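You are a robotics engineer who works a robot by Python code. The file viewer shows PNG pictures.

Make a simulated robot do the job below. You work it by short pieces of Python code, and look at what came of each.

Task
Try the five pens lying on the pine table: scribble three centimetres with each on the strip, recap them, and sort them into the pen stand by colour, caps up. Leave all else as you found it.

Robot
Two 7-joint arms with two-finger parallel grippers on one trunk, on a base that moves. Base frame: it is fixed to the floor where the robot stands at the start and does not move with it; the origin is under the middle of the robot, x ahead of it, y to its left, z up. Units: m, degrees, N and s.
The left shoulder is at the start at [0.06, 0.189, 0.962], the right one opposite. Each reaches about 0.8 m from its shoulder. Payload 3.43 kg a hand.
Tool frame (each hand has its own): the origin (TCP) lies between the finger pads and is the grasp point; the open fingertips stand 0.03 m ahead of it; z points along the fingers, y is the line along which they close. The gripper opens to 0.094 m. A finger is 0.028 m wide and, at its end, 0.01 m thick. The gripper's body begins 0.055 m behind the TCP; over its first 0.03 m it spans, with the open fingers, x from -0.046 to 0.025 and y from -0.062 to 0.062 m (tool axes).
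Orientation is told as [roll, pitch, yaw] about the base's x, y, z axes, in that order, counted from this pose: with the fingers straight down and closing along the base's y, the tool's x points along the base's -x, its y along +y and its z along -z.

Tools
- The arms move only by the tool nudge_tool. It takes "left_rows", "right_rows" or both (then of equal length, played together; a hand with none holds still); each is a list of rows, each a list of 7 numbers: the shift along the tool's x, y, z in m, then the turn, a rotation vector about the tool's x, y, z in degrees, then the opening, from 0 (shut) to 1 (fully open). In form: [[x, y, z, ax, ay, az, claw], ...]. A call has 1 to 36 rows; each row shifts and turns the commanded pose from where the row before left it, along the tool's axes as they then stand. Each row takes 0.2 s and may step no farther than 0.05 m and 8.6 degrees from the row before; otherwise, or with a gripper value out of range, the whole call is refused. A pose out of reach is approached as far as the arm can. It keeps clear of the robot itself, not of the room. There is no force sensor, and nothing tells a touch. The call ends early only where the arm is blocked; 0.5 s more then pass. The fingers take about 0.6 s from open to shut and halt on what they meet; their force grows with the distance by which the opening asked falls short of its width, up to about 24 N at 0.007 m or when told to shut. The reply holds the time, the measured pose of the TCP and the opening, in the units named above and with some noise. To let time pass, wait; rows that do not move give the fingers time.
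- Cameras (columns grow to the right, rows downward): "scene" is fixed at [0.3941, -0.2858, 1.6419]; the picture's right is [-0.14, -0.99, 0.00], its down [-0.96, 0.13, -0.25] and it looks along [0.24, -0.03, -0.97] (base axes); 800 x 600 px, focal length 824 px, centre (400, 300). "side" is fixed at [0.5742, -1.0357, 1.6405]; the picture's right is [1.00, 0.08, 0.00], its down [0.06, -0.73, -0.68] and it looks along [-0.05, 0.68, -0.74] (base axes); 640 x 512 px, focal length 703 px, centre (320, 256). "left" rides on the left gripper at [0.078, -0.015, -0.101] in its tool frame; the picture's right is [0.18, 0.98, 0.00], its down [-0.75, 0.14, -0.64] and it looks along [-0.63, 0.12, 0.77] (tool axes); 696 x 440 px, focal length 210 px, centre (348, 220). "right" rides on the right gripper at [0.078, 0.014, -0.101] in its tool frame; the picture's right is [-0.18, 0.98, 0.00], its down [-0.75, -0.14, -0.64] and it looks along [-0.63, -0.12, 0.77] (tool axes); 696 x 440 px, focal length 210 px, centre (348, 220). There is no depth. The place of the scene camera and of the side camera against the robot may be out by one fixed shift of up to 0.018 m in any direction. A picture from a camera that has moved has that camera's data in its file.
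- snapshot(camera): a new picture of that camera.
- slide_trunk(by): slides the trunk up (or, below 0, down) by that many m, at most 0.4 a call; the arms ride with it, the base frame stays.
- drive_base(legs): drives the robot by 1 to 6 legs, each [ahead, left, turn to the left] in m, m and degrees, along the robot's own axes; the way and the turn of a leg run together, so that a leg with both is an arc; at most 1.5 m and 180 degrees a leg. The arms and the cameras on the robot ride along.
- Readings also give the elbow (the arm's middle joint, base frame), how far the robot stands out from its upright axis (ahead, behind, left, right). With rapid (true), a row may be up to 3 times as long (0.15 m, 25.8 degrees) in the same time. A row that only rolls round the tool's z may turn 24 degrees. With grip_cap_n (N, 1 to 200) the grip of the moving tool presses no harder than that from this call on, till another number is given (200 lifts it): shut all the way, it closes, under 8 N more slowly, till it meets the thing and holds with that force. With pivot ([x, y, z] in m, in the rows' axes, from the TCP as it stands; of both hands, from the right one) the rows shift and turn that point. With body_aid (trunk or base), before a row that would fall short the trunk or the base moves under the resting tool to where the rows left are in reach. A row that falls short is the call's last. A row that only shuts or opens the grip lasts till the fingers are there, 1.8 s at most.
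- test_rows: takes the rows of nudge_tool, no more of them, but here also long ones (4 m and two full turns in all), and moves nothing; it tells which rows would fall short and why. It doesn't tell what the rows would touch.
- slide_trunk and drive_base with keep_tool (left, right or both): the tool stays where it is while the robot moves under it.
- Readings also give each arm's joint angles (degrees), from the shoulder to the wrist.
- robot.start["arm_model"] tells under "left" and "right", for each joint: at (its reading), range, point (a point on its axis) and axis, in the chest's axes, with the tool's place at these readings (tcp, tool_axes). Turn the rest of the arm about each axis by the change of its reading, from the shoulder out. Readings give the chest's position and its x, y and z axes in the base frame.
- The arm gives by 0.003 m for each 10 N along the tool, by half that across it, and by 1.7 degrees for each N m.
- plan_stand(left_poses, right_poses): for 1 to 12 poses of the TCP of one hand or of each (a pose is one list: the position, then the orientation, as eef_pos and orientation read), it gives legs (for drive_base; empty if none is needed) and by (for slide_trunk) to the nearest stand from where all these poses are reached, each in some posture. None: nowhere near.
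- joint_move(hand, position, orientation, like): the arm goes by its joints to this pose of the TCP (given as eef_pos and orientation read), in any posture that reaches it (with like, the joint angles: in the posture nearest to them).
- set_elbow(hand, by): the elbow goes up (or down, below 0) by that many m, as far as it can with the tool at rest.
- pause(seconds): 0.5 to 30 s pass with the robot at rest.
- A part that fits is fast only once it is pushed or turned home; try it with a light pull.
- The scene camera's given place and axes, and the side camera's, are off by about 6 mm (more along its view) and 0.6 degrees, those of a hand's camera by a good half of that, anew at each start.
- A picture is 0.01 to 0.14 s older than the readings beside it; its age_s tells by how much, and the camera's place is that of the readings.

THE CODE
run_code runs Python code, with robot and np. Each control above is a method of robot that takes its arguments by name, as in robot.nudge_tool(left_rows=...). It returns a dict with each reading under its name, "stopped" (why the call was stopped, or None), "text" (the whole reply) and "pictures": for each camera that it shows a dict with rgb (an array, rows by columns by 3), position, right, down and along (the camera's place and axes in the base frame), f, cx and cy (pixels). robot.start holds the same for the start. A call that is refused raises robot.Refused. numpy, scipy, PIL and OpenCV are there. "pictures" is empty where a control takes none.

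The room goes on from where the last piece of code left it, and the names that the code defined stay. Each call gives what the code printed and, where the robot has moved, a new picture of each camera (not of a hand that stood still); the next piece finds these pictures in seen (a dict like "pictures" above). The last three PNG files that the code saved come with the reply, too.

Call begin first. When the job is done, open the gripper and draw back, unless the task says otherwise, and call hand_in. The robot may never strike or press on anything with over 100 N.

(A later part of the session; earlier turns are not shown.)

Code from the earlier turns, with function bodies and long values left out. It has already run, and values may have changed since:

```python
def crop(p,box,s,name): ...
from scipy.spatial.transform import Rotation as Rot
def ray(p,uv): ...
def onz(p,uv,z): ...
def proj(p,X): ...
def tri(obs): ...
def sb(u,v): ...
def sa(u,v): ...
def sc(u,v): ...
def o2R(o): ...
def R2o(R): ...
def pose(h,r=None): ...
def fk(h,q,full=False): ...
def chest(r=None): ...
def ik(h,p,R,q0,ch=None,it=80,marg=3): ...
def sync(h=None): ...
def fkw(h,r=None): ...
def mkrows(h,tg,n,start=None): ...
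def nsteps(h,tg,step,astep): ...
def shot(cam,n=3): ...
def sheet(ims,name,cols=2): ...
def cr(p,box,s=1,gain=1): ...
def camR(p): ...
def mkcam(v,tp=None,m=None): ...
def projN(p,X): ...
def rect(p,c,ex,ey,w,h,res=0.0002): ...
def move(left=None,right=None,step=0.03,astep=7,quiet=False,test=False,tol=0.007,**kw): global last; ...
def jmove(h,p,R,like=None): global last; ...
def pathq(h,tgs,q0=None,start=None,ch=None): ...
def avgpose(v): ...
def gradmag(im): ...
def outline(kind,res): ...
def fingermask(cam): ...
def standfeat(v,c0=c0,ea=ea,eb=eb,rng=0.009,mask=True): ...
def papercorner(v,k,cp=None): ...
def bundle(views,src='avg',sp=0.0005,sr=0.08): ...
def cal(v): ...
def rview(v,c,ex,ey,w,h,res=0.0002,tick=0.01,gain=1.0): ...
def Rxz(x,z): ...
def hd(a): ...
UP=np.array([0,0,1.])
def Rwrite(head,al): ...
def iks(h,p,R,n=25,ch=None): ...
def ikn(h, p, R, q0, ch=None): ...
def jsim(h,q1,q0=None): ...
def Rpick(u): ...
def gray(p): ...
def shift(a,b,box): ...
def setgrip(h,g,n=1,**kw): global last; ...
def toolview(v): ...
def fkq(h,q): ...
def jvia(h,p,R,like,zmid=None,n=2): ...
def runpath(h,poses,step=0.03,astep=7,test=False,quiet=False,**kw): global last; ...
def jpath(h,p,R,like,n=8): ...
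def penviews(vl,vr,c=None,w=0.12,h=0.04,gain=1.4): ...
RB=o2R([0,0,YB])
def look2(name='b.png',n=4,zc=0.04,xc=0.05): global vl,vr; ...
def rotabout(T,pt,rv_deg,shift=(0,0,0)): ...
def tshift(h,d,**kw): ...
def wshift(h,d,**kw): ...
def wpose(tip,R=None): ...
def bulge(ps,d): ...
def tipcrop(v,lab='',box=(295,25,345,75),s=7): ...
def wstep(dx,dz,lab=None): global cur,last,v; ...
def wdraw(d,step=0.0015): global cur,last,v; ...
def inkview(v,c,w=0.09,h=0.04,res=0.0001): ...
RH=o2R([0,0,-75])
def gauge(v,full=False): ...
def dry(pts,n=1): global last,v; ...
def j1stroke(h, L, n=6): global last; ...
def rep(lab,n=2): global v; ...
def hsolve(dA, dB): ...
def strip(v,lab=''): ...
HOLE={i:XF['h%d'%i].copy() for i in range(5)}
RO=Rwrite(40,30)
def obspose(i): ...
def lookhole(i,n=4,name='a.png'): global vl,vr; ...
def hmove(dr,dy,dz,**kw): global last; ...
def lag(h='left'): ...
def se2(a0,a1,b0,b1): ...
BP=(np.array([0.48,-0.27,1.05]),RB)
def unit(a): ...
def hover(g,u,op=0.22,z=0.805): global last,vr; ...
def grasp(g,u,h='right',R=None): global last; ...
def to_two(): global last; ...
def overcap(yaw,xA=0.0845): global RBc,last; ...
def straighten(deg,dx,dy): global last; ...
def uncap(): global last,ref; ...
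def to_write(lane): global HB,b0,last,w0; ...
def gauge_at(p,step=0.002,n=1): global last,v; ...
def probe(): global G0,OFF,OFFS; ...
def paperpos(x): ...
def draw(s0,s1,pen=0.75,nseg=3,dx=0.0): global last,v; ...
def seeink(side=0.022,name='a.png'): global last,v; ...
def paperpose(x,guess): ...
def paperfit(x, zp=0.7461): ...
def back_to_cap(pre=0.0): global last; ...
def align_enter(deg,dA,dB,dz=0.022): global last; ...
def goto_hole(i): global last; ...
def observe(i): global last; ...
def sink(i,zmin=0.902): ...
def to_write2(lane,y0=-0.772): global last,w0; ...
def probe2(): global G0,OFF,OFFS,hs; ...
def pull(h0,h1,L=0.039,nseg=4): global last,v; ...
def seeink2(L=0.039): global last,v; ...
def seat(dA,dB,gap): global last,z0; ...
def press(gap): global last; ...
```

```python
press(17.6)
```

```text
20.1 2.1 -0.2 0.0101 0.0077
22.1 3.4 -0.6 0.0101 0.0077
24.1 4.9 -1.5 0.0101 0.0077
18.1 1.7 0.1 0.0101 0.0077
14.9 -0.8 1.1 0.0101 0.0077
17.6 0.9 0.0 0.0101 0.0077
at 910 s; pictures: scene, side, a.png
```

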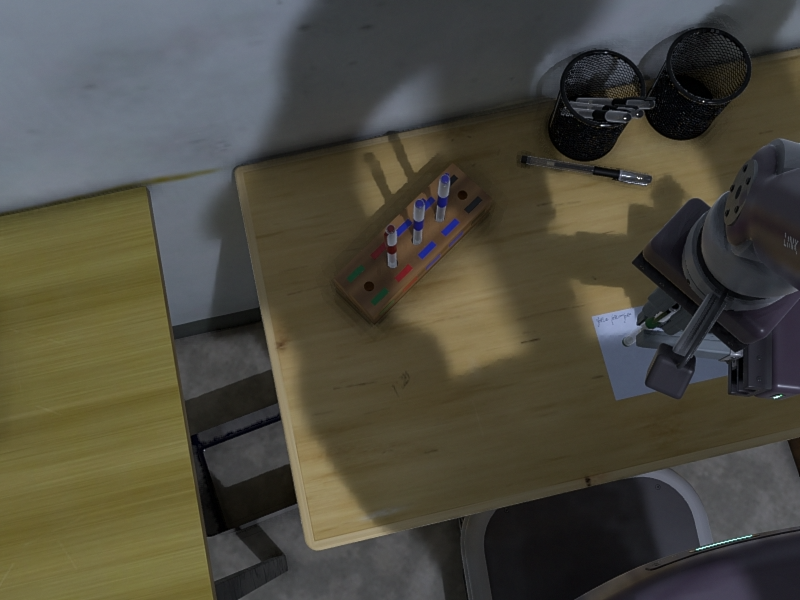

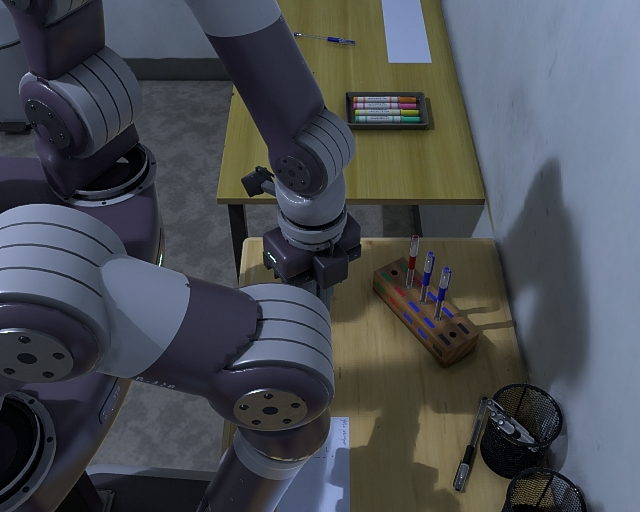

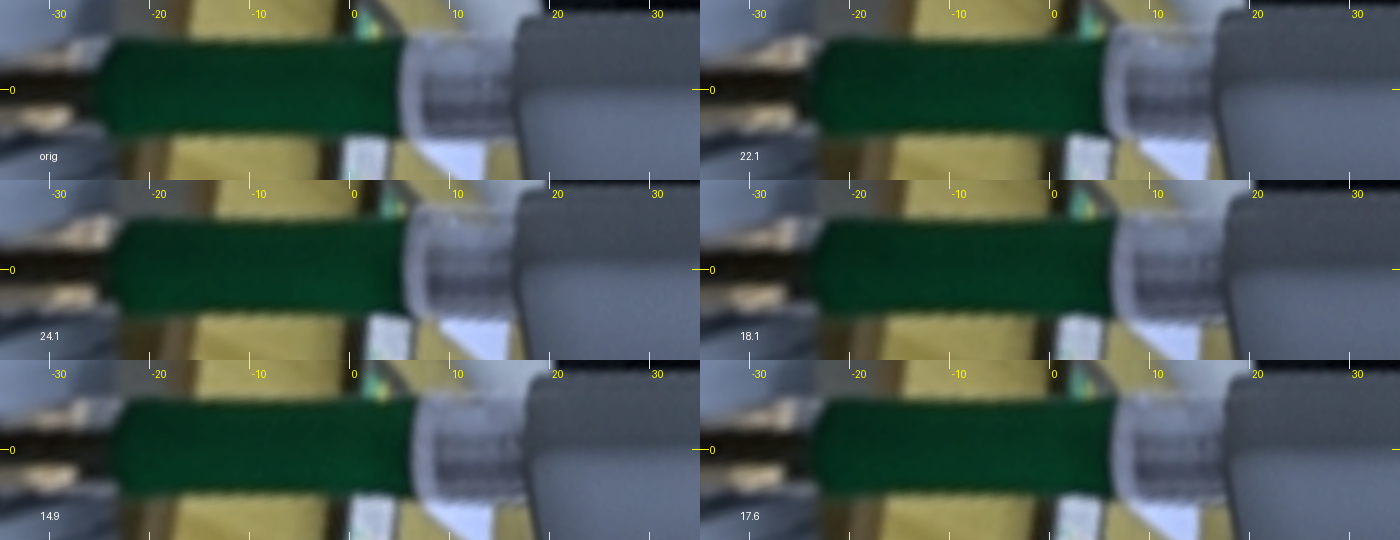

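```python
print(setgrip('right',0.3)); last=robot.pause(seconds=0.5)
tshift('right',[0,0,-0.05],step=0.015,quiet=True); print(last['left_grip_width'])
p=HOLE[0]-0.09*hd(37.3); move(left=([p[0],p[1],1.02],RB),quiet=True); move(left=([*HOLE[0][:2],1.0],RB))
observe(0)
```

```text
0.0276
0.0101
left [ 0.6255 -0.2877  1.0013] err [-1.3 -2.5  1.3] [0.2 0.2 0.3] w 0.0101 q [ 15  18  30  92   0  40 -68] cz 1.1624
right [ 0.5179 -0.5821  0.9224] err [-2.3  0.1  0.6] [-0.  -0.  -0.2] w 0.0276 q [ -2   7  82  79 -95 -60  14] cz 1.1576
right [ 0.5667 -0.3306  0.8719] err [-2.7  2.8 -0.1] [0.1 0.2 0.1] w 0.075 q [-60  35  70  54  28 -40 -11] cz 1.1556
left [ 0.6279 -0.2866  0.952 ] err [ 1.1 -1.4  2.3] [0.2 0.3 0.3] w 0.0097 q [ 15  24  32  91   0  34 -67] cz 1.1556
at 928 s; pictures: scene, right, left, side, a.png
```

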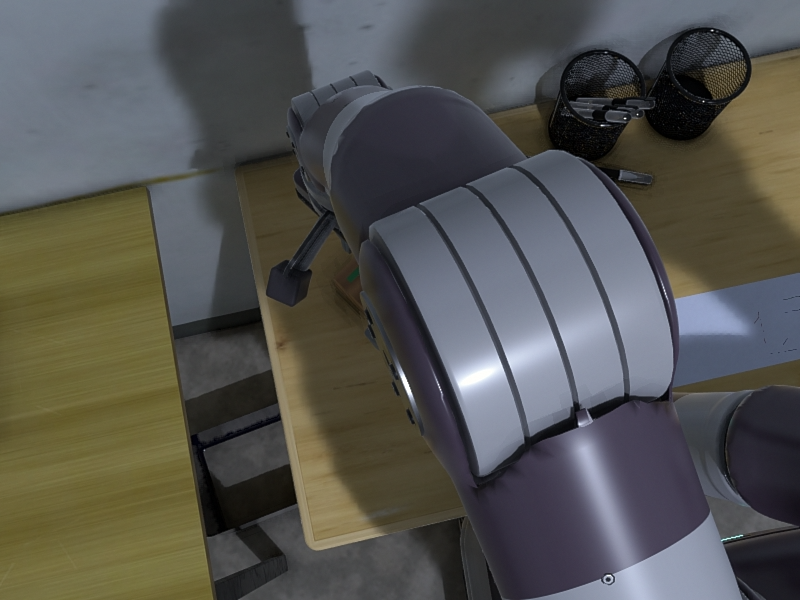

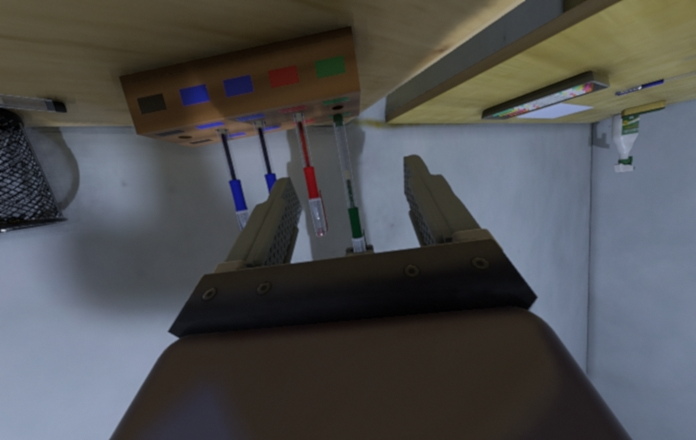

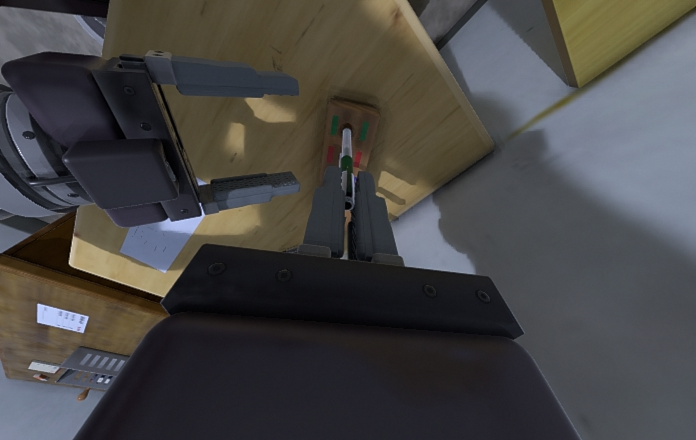

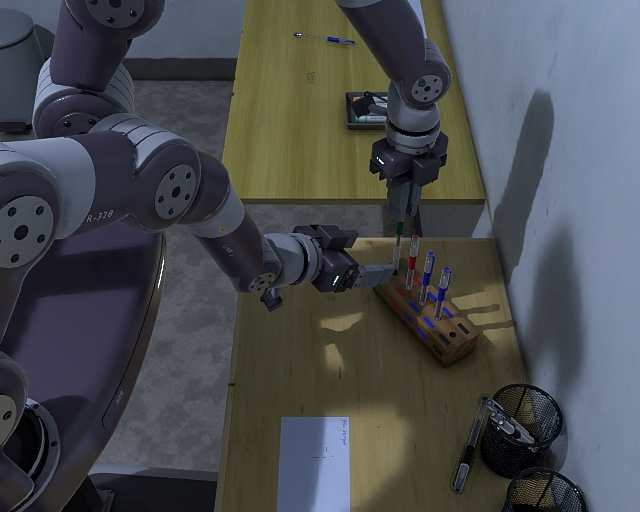

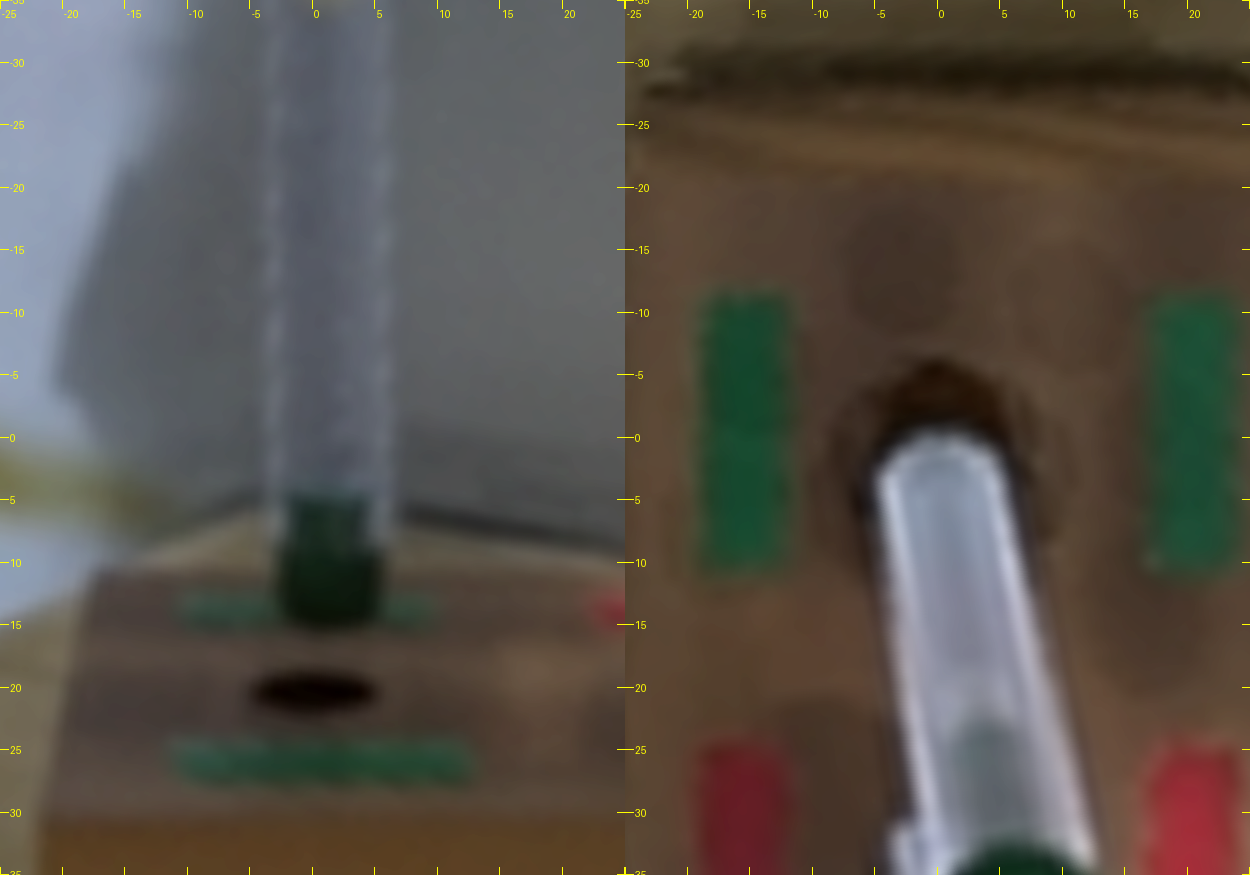

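```python
hmove(-1.3,0.3,-3.5); lookhole(0)
```

```text
B z 0.9462 fk err [-0.1 -0.2  1.6] w 0.0097
at 929 s; pictures: scene, side, a.png
```

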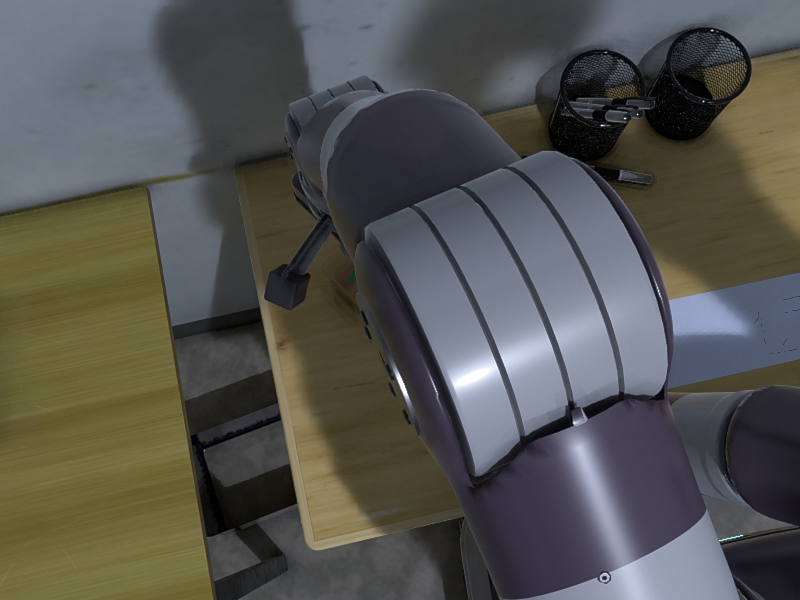

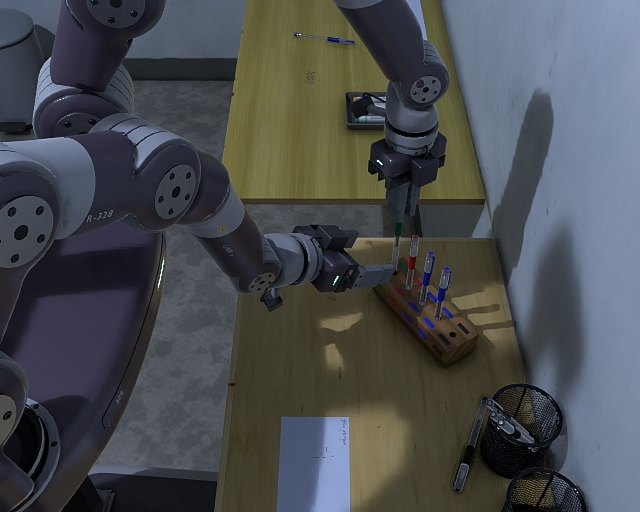

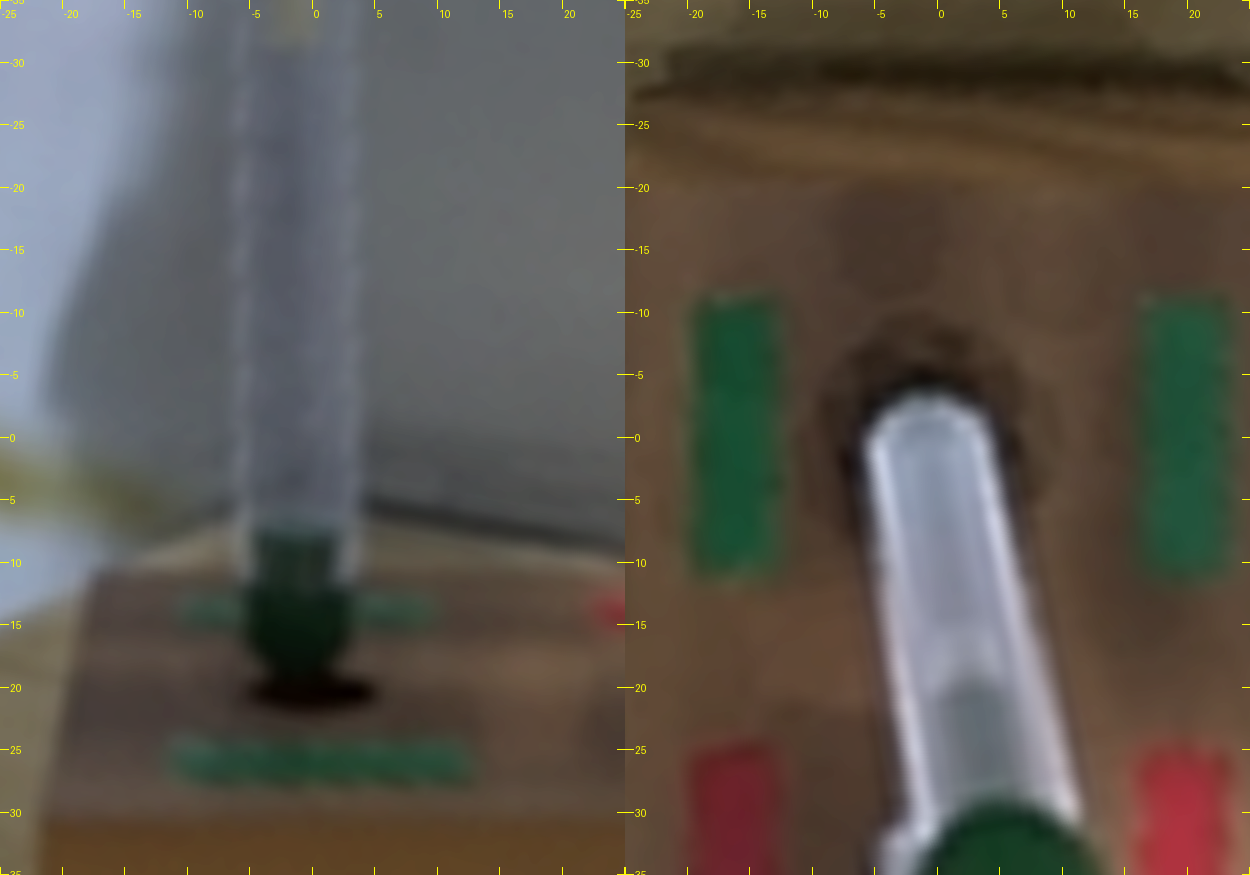

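```python
hmove(0.9,0.4,-0.5); lookhole(0)
```

```text
B z 0.9457 fk err [-0.2 -1.   1.3] w 0.0097
at 930 s; pictures: scene, side, a.png
```

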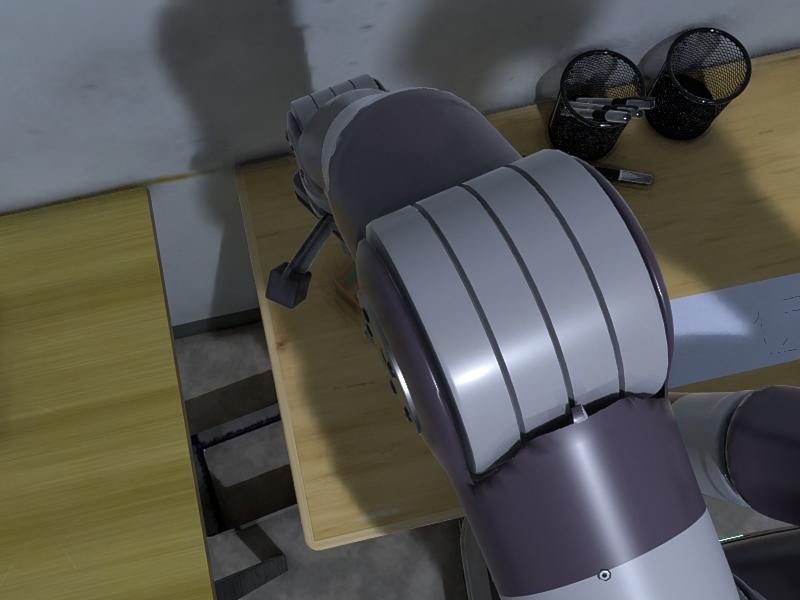

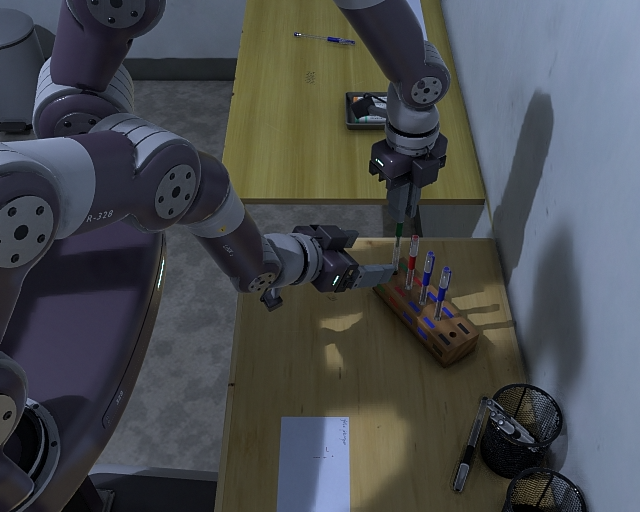

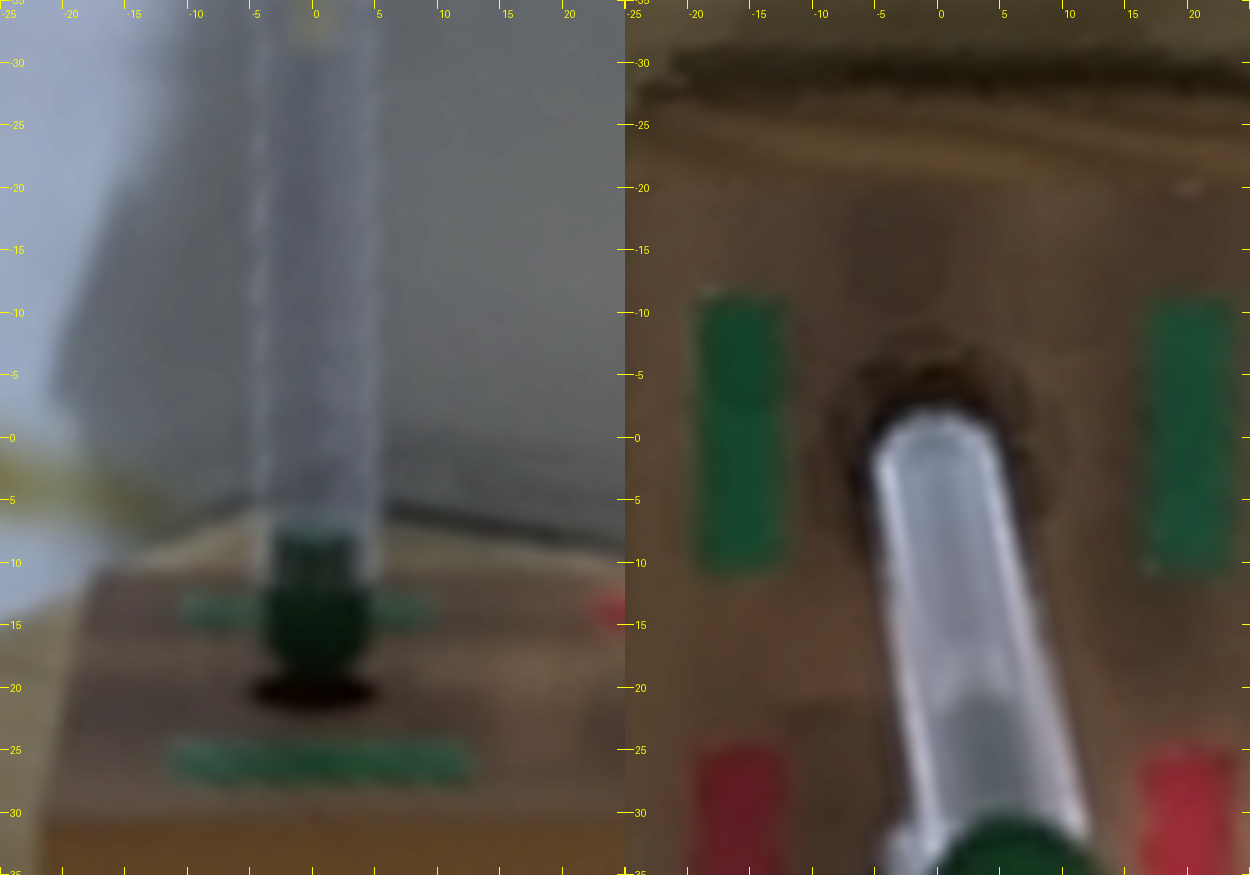

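```python
hmove(-0.2,0,-1.0); sink(0,zmin=0.9045)
```

```text
B z 0.9447 fk err [-0.4 -1.2  1.1] w 0.0097
B z 0.9417 fk err [-0.7 -0.6  1.2] w 0.0097
B z 0.9387 fk err [-0.6 -0.6  1.3] w 0.0097
B z 0.9357 fk err [ 0.7 -0.2  2.4] w 0.0097
B z 0.9327 fk err [ 0.4 -0.3  1.5] w 0.0097
B z 0.9297 fk err [ 0.7 -1.   1.6] w 0.0097
B z 0.9267 fk err [-0.2 -0.5  1. ] w 0.0097
B z 0.9237 fk err [-0.5 -0.6  0.8] w 0.0097
B z 0.9207 fk err [-0.8 -0.7  0.9] w 0.0097
B z 0.9177 fk err [ 0.6 -1.1  2. ] w 0.0097
B z 0.9147 fk err [ 0.4 -0.4  1.7] w 0.0097
B z 0.9117 fk err [-0.4 -0.7  1.2] w 0.0097
B z 0.9087 fk err [ 0.5 -0.4  1.7] w 0.0097
B z 0.9057 fk err [-0.1 -1.2  1.6] w 0.0098
B z 0.9027 fk err [ 0.9 -1.   3.8] w 0.0098
at 946 s; pictures: scene, left, side, a.png
```

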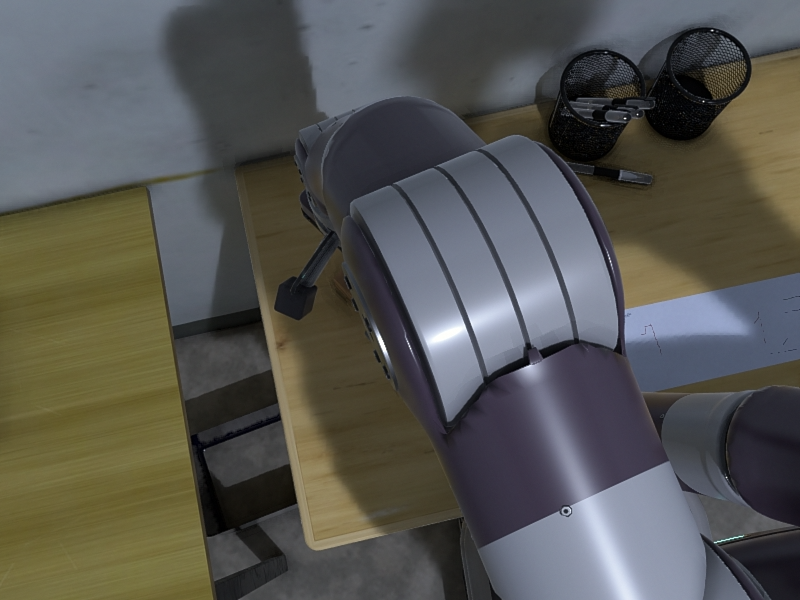

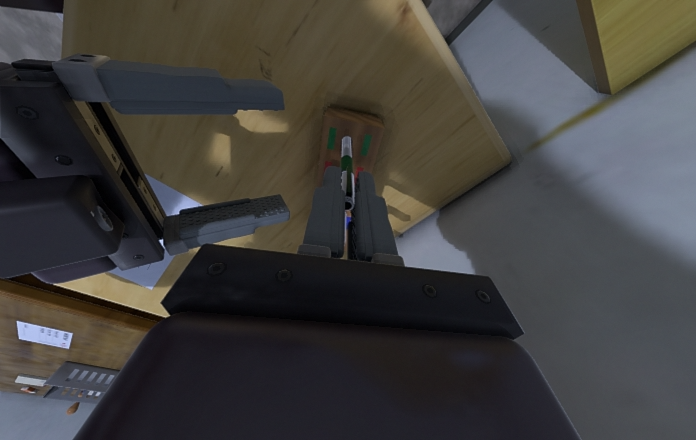

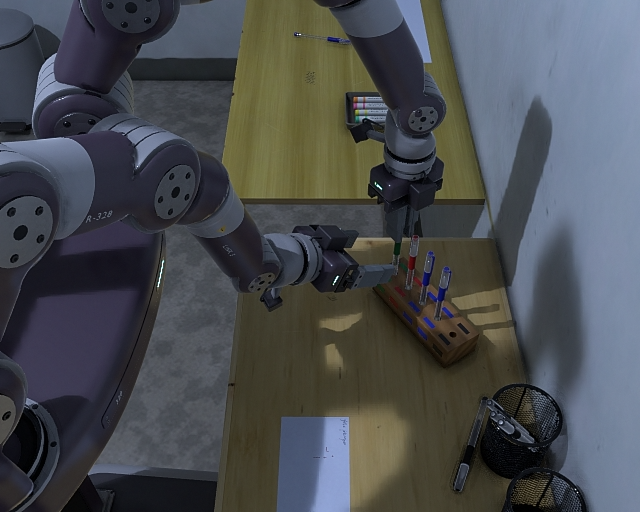

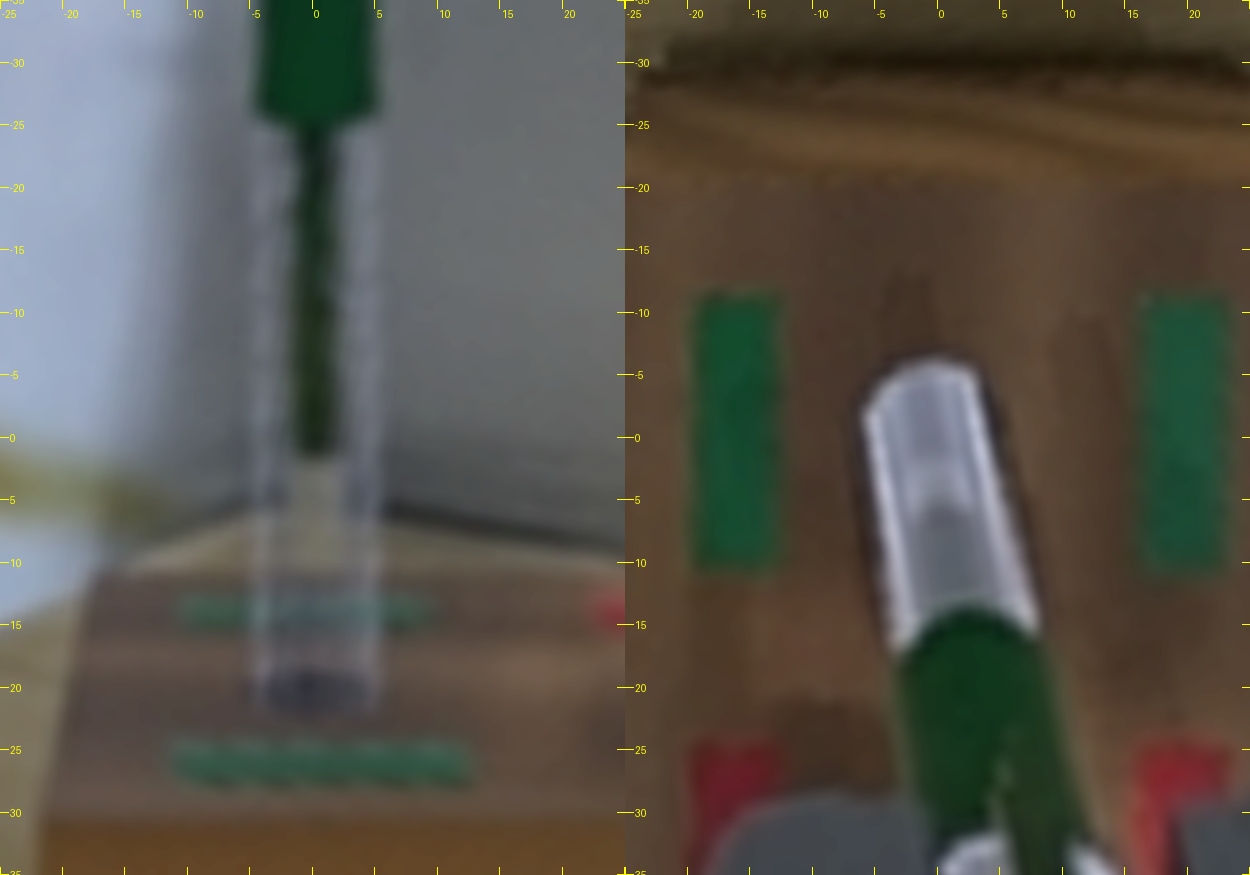

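```python
hmove(0,0,2.6); print(setgrip('left',0.28)); last=robot.pause(seconds=0.5)
wshift('left',[0,0,0.07],step=0.01,quiet=True)
tshift('right',[0,0,-0.05],quiet=True); move(right=wpose([0.52,-0.62,0.86]))
move(left=([0.56,-0.27,1.03],RB),quiet=True); move(left=BP,quiet=True)
nb=hd(-18.1); ub=hd(251.9)
def Rhook(th,head=-18.1):
    n=hd(head); t=np.radians(th); return Rxz(-n*np.cos(t)-UP*np.sin(t), n*np.sin(t)-UP*np.cos(t))
CORN=np.array([0.0125,0,0.027])
def hpose(c,R): return (np.array(c,float)-R@CORN,R)
for th in (35,40,45):
  for c in ([0.733,-0.612,0.80],[0.733,-0.612,0.748],[0.655,-0.585,0.748]):
    T=hpose(c,Rhook(th))
    for like in ([-20,45,40,75,70,-25,-60],[-20,45,40,75,-70,25,60]):
        q,e=ik('right',T[0],T[1],like); print(th,c,q.round(0),round(e,4))
print(last['right_joint angles'])
```

```text
B z 0.9053 fk err [ 1.3 -0.7  2. ] w 0.0098
0.0258
right [ 0.5193 -0.6013  0.9363] err [-0.9  0.9  0.5] [0.1 0.1 0.2] w 0.075 q [  3  11  72  88 -98 -61  10] cz 1.1609
35 [0.733, -0.612, 0.8] [-28.  50.  41.  67.  82. -24. -41.] 0.0
35 [0.733, -0.612, 0.8] [-28.  41.  64.  44. -80.  25. 119.] 0.0001
35 [0.733, -0.612, 0.748] [-28.  59.  41.  58.  79. -25. -38.] 0.0
35 [0.733, -0.612, 0.748] [-28.  52.  64.  34. -83.  24. 122.] 0.0
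35 [0.655, -0.585, 0.748] [-37.  50.  53.  64.  75. -29. -22.] 0.0
35 [0.655, -0.585, 0.748] [-37.  41.  79.  37. -87.  28. 136.] 0.0
40 [0.733, -0.612, 0.8] [-29.  48.  47.  64.  75. -29. -33.] 0.0
40 [0.733, -0.612, 0.8] [-29.  39.  72.  39. -88.  28. 128.] 0.0
40 [0.733, -0.612, 0.748] [-29.  58.  47.  55.  72. -30. -30.] 0.0
40 [0.733, -0.612, 0.748] [-29.  52.  70.  29. -90.  28. 130.] 0.0001
40 [0.655, -0.585, 0.748] [-39.  50.  56.  62.  72. -35. -18.] 0.0001
40 [0.655, -0.585, 0.748] [-39.  41.  83.  33. -92.  33. 143.] 0.0
45 [0.733, -0.612, 0.8] [-31.  48.  51.  62.  70. -35. -26.] 0.0
45 [0.733, -0.612, 0.8] [-31.  39.  77.  34. -95.  32. 135.] 0.0
45 [0.733, -0.612, 0.748] [-31.  59.  50.  53.  68. -35. -24.] 0.0
45 [0.733, -0.612, 0.748] [-31.  53.  75.  24. -96.  33. 137.] 0.0
45 [0.655, -0.585, 0.748] [-42.  51.  58.  60.  70. -40. -14.] 0.0
45 [0.655, -0.585, 0.748] [-42.  43.  85.  29. -96.  38. 148.] 0.0
[2.5, 12.0, 72.6, 86.6, -97.5, -61.0, 10.0]
at 957 s; pictures: scene, right, left, side
```

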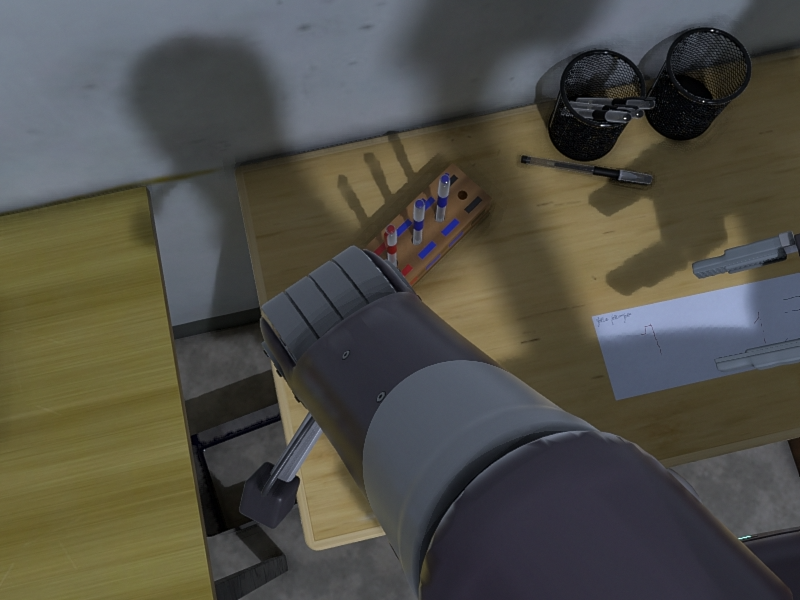

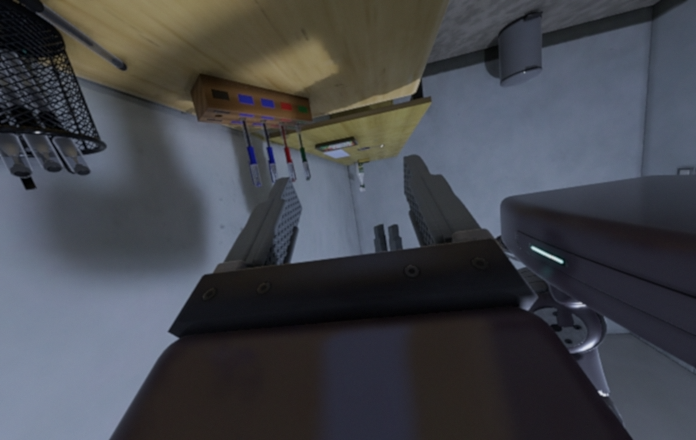

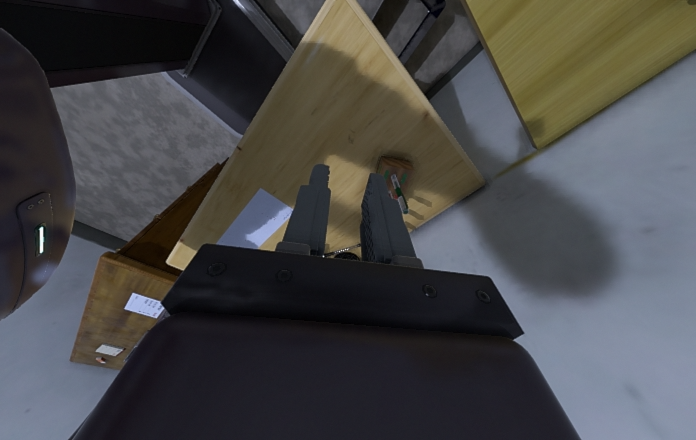

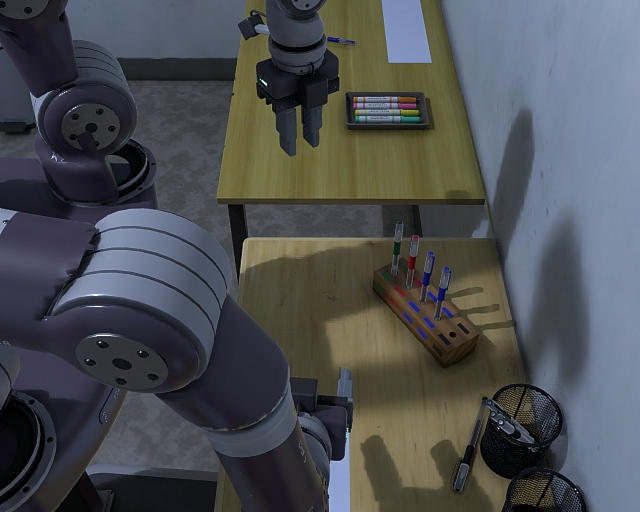

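```python
move(right=([0.60,-0.60,0.92],RO,0.0))
move(right=([0.62,-0.60,0.92],Rhook(60)))
RK=Rhook(40); move(right=hpose([0.68,-0.595,0.82],RK)); last=robot.pause(seconds=0.5)
vr=cal(shot('right',3)); vs=cal(shot('scene',3))
rview(vr,[0.725,-0.59,0.751],ub,-nb,0.2,0.1,0.0002,gain=1.5).save('a.png')
rview(vs,[0.725,-0.59,0.751],ub,-nb,0.3,0.2,0.0003,gain=1.5).save('b.png')
```

```text
right [ 0.5991 -0.598   0.9209] err [-0.9  2.   0.9] [-0.2  0.4 -0. ] w 0.0 q [-14   6  84  88 -26 -58   1] cz 1.1692
right [ 0.6192 -0.598   0.9212] err [-0.8  2.   1.2] [ 0.1  0.1 -0.1] w 0.0 q [-48  20  70  78  73 -56 -12] cz 1.1692
right [ 0.6721 -0.5919  0.8496] err [-0.5  0.7  0.9] [0.3 0.3 0.1] w 0.0 q [-36  35  56  70  77 -32 -28] cz 1.162
at 963 s; pictures: scene, right, side, a.png, b.png
```

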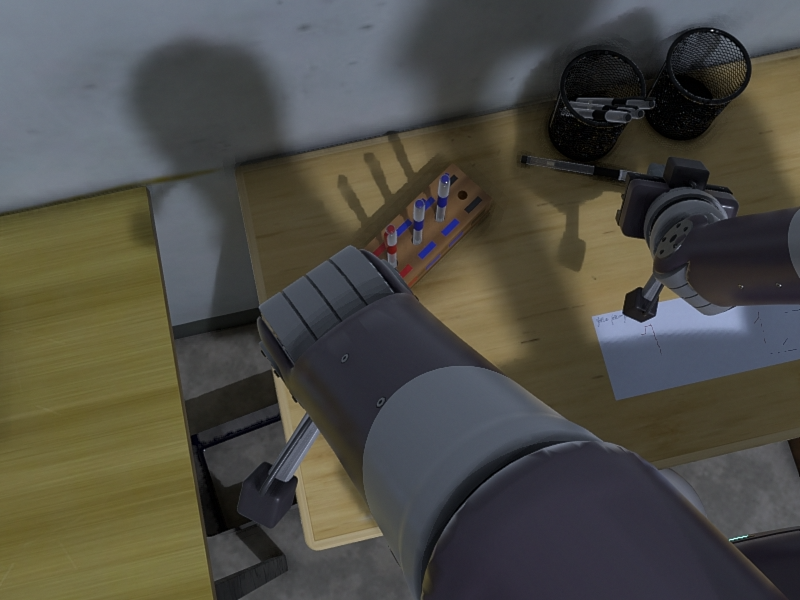

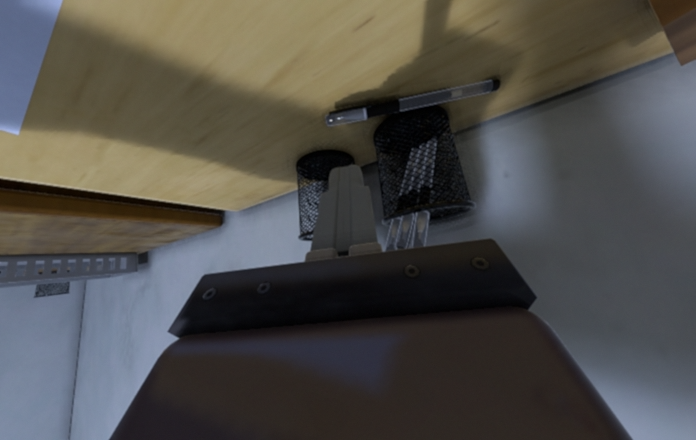

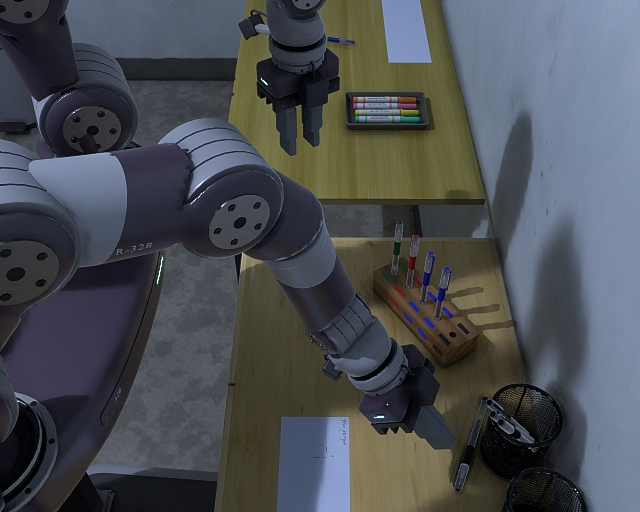

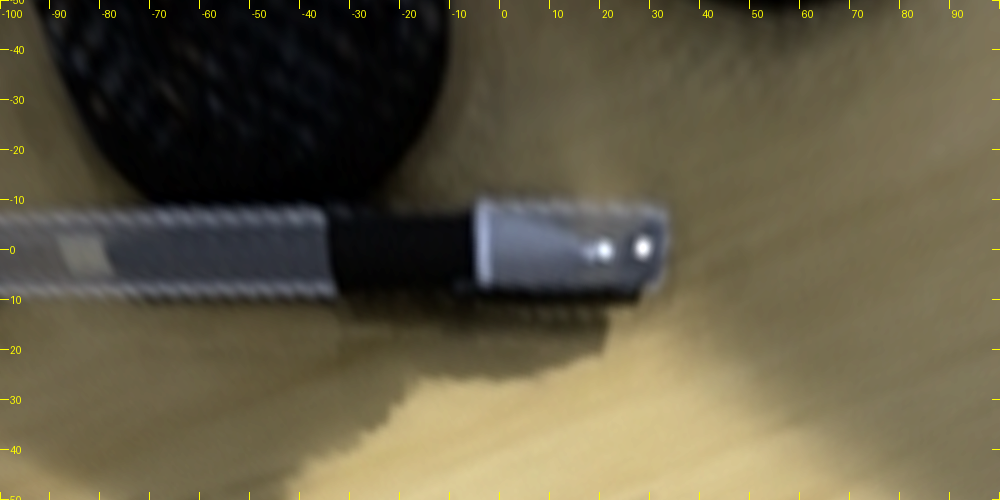

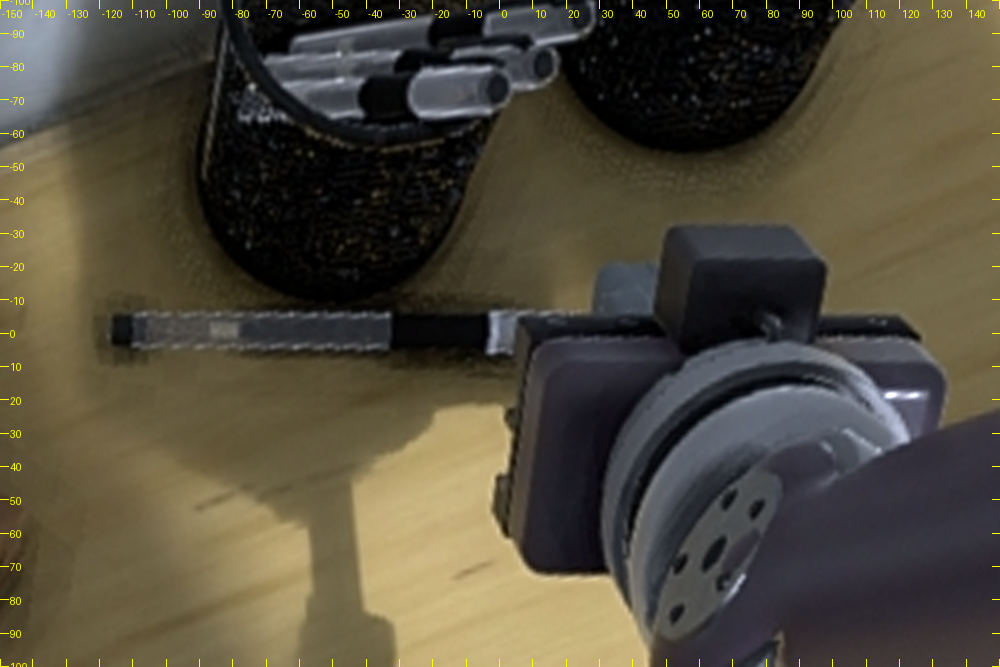

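```python
RK=Rhook(43); c0=np.array([0.725,-0.59,0.0])+0.021*ub
move(right=hpose(c0-0.03*nb+[0,0,0.775],RK),step=0.015)
move(right=hpose(c0-0.005*nb+[0,0,0.767],RK),step=0.006); last=robot.pause(seconds=0.5)
vs=shot('side',3); cr(vs,(380,330,600,512),5,1.5).save('a.png')
cr(shot('scene',3),(520,40,760,240),5,1.5).save('b.png')
```

```text
right [ 0.6803 -0.5974  0.8033] err [-0.8  0.4  0. ] [-0.1  0.2 -0.1] w 0.0 q [-36  45  58  61  72 -35 -23] cz 1.162
right [ 0.7047 -0.6045  0.795 ] err [-0.2  1.  -0.3] [-0.   0.2 -0.2] w 0.0 q [-33  49  55  58  71 -34 -26] cz 1.162
at 966 s; pictures: scene, right, side, a.png, b.png
```

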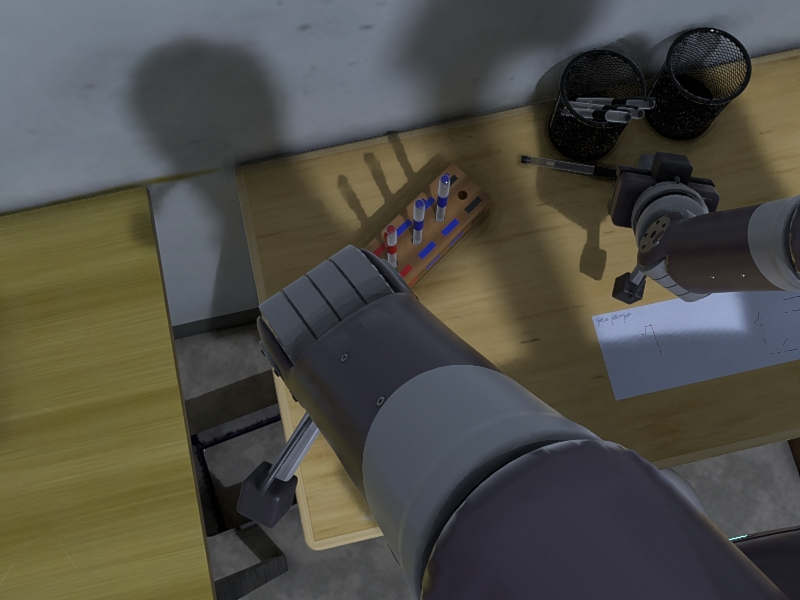

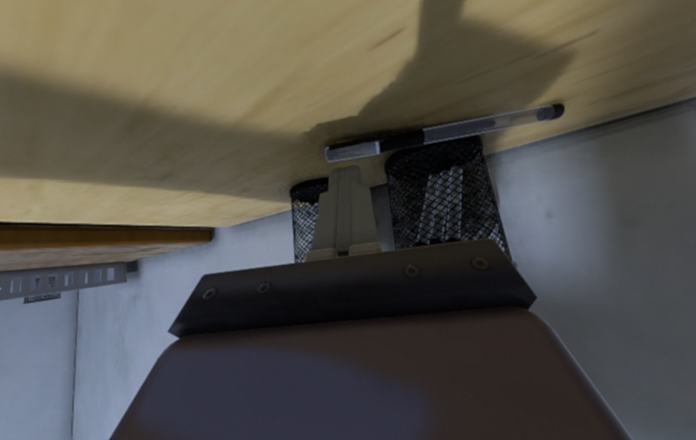

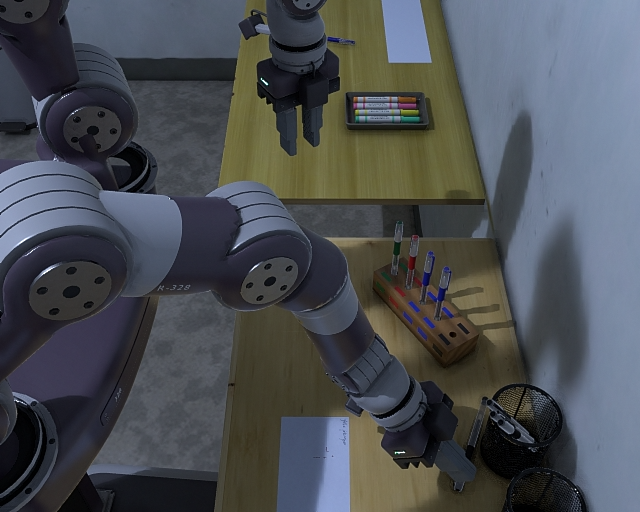

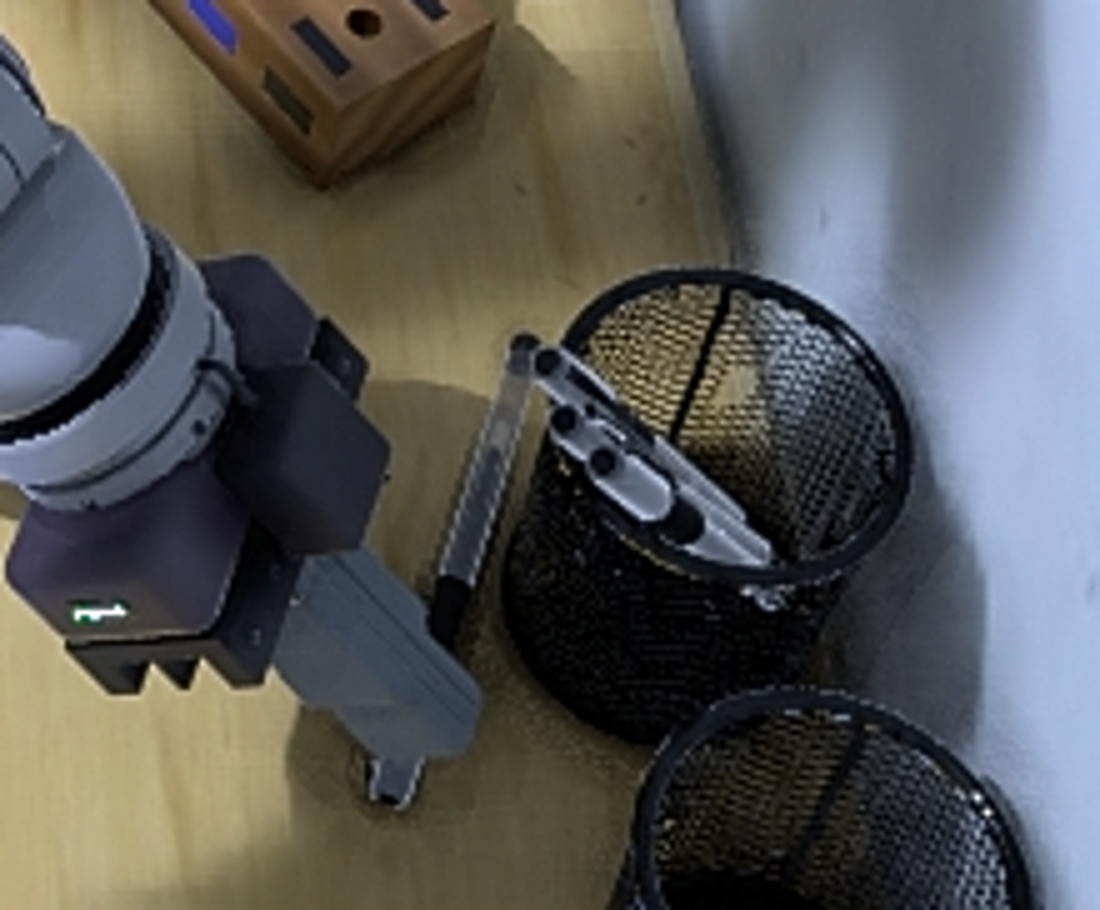

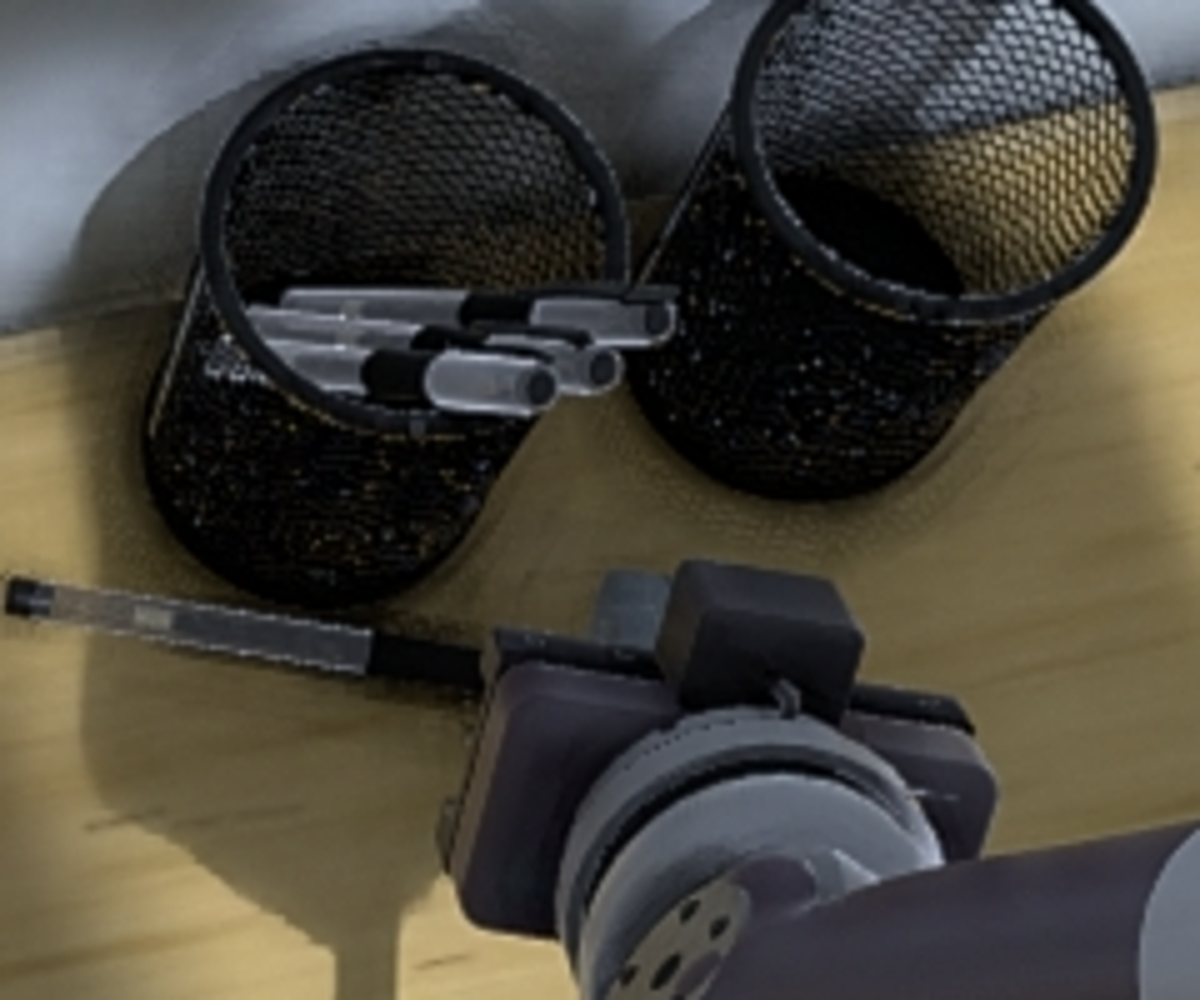

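```python
move(right=hpose(c0+0.008*nb+[0,0,0.765],RK),step=0.004,quiet=True)
move(right=hpose(c0+0.016*nb+[0,0,0.758],RK),step=0.003,quiet=True)
move(right=hpose(c0+0.016*nb+[0,0,0.7505],RK),step=0.003); last=robot.pause(seconds=0.5); print(lag('right'))
a=cr(shot('side',3),(380,330,600,512),3,1.5); b=cr(shot('right',3),(240,70,460,252),3,1.6)
rear=np.array([0.7617,-0.4795,0.0]); cs=c0+0.016*nb
def arc(a_deg):
    Q=Rot.from_rotvec([0,0,-np.radians(a_deg)]).as_matrix(); c=rear+Q@(cs-rear)
    return hpose(c+[0,0,0.7505],Rhook(43,-18.1-0.7*a_deg))
for a_ in (4,8,12): move(right=arc(a_),step=0.003,quiet=True); print(round(lag('right'),1))
last=robot.pause(seconds=0.5)
sheet([a,b,cr(shot('side',3),(380,330,600,512),3,1.5),cr(shot('right',3),(240,70,460,252),3,1.6)],'a.png')
```

```text
right [ 0.7215 -0.6122  0.7779] err [-3.4 -0.1 -0.9] [-0.   0.2 -0.1] w 0.0 q [-30  55  52  54  71 -33 -28] cz 1.162
0.5240053117880894
0.4
1.4
-0.2
at 974 s; pictures: scene, right, side, a.png
```

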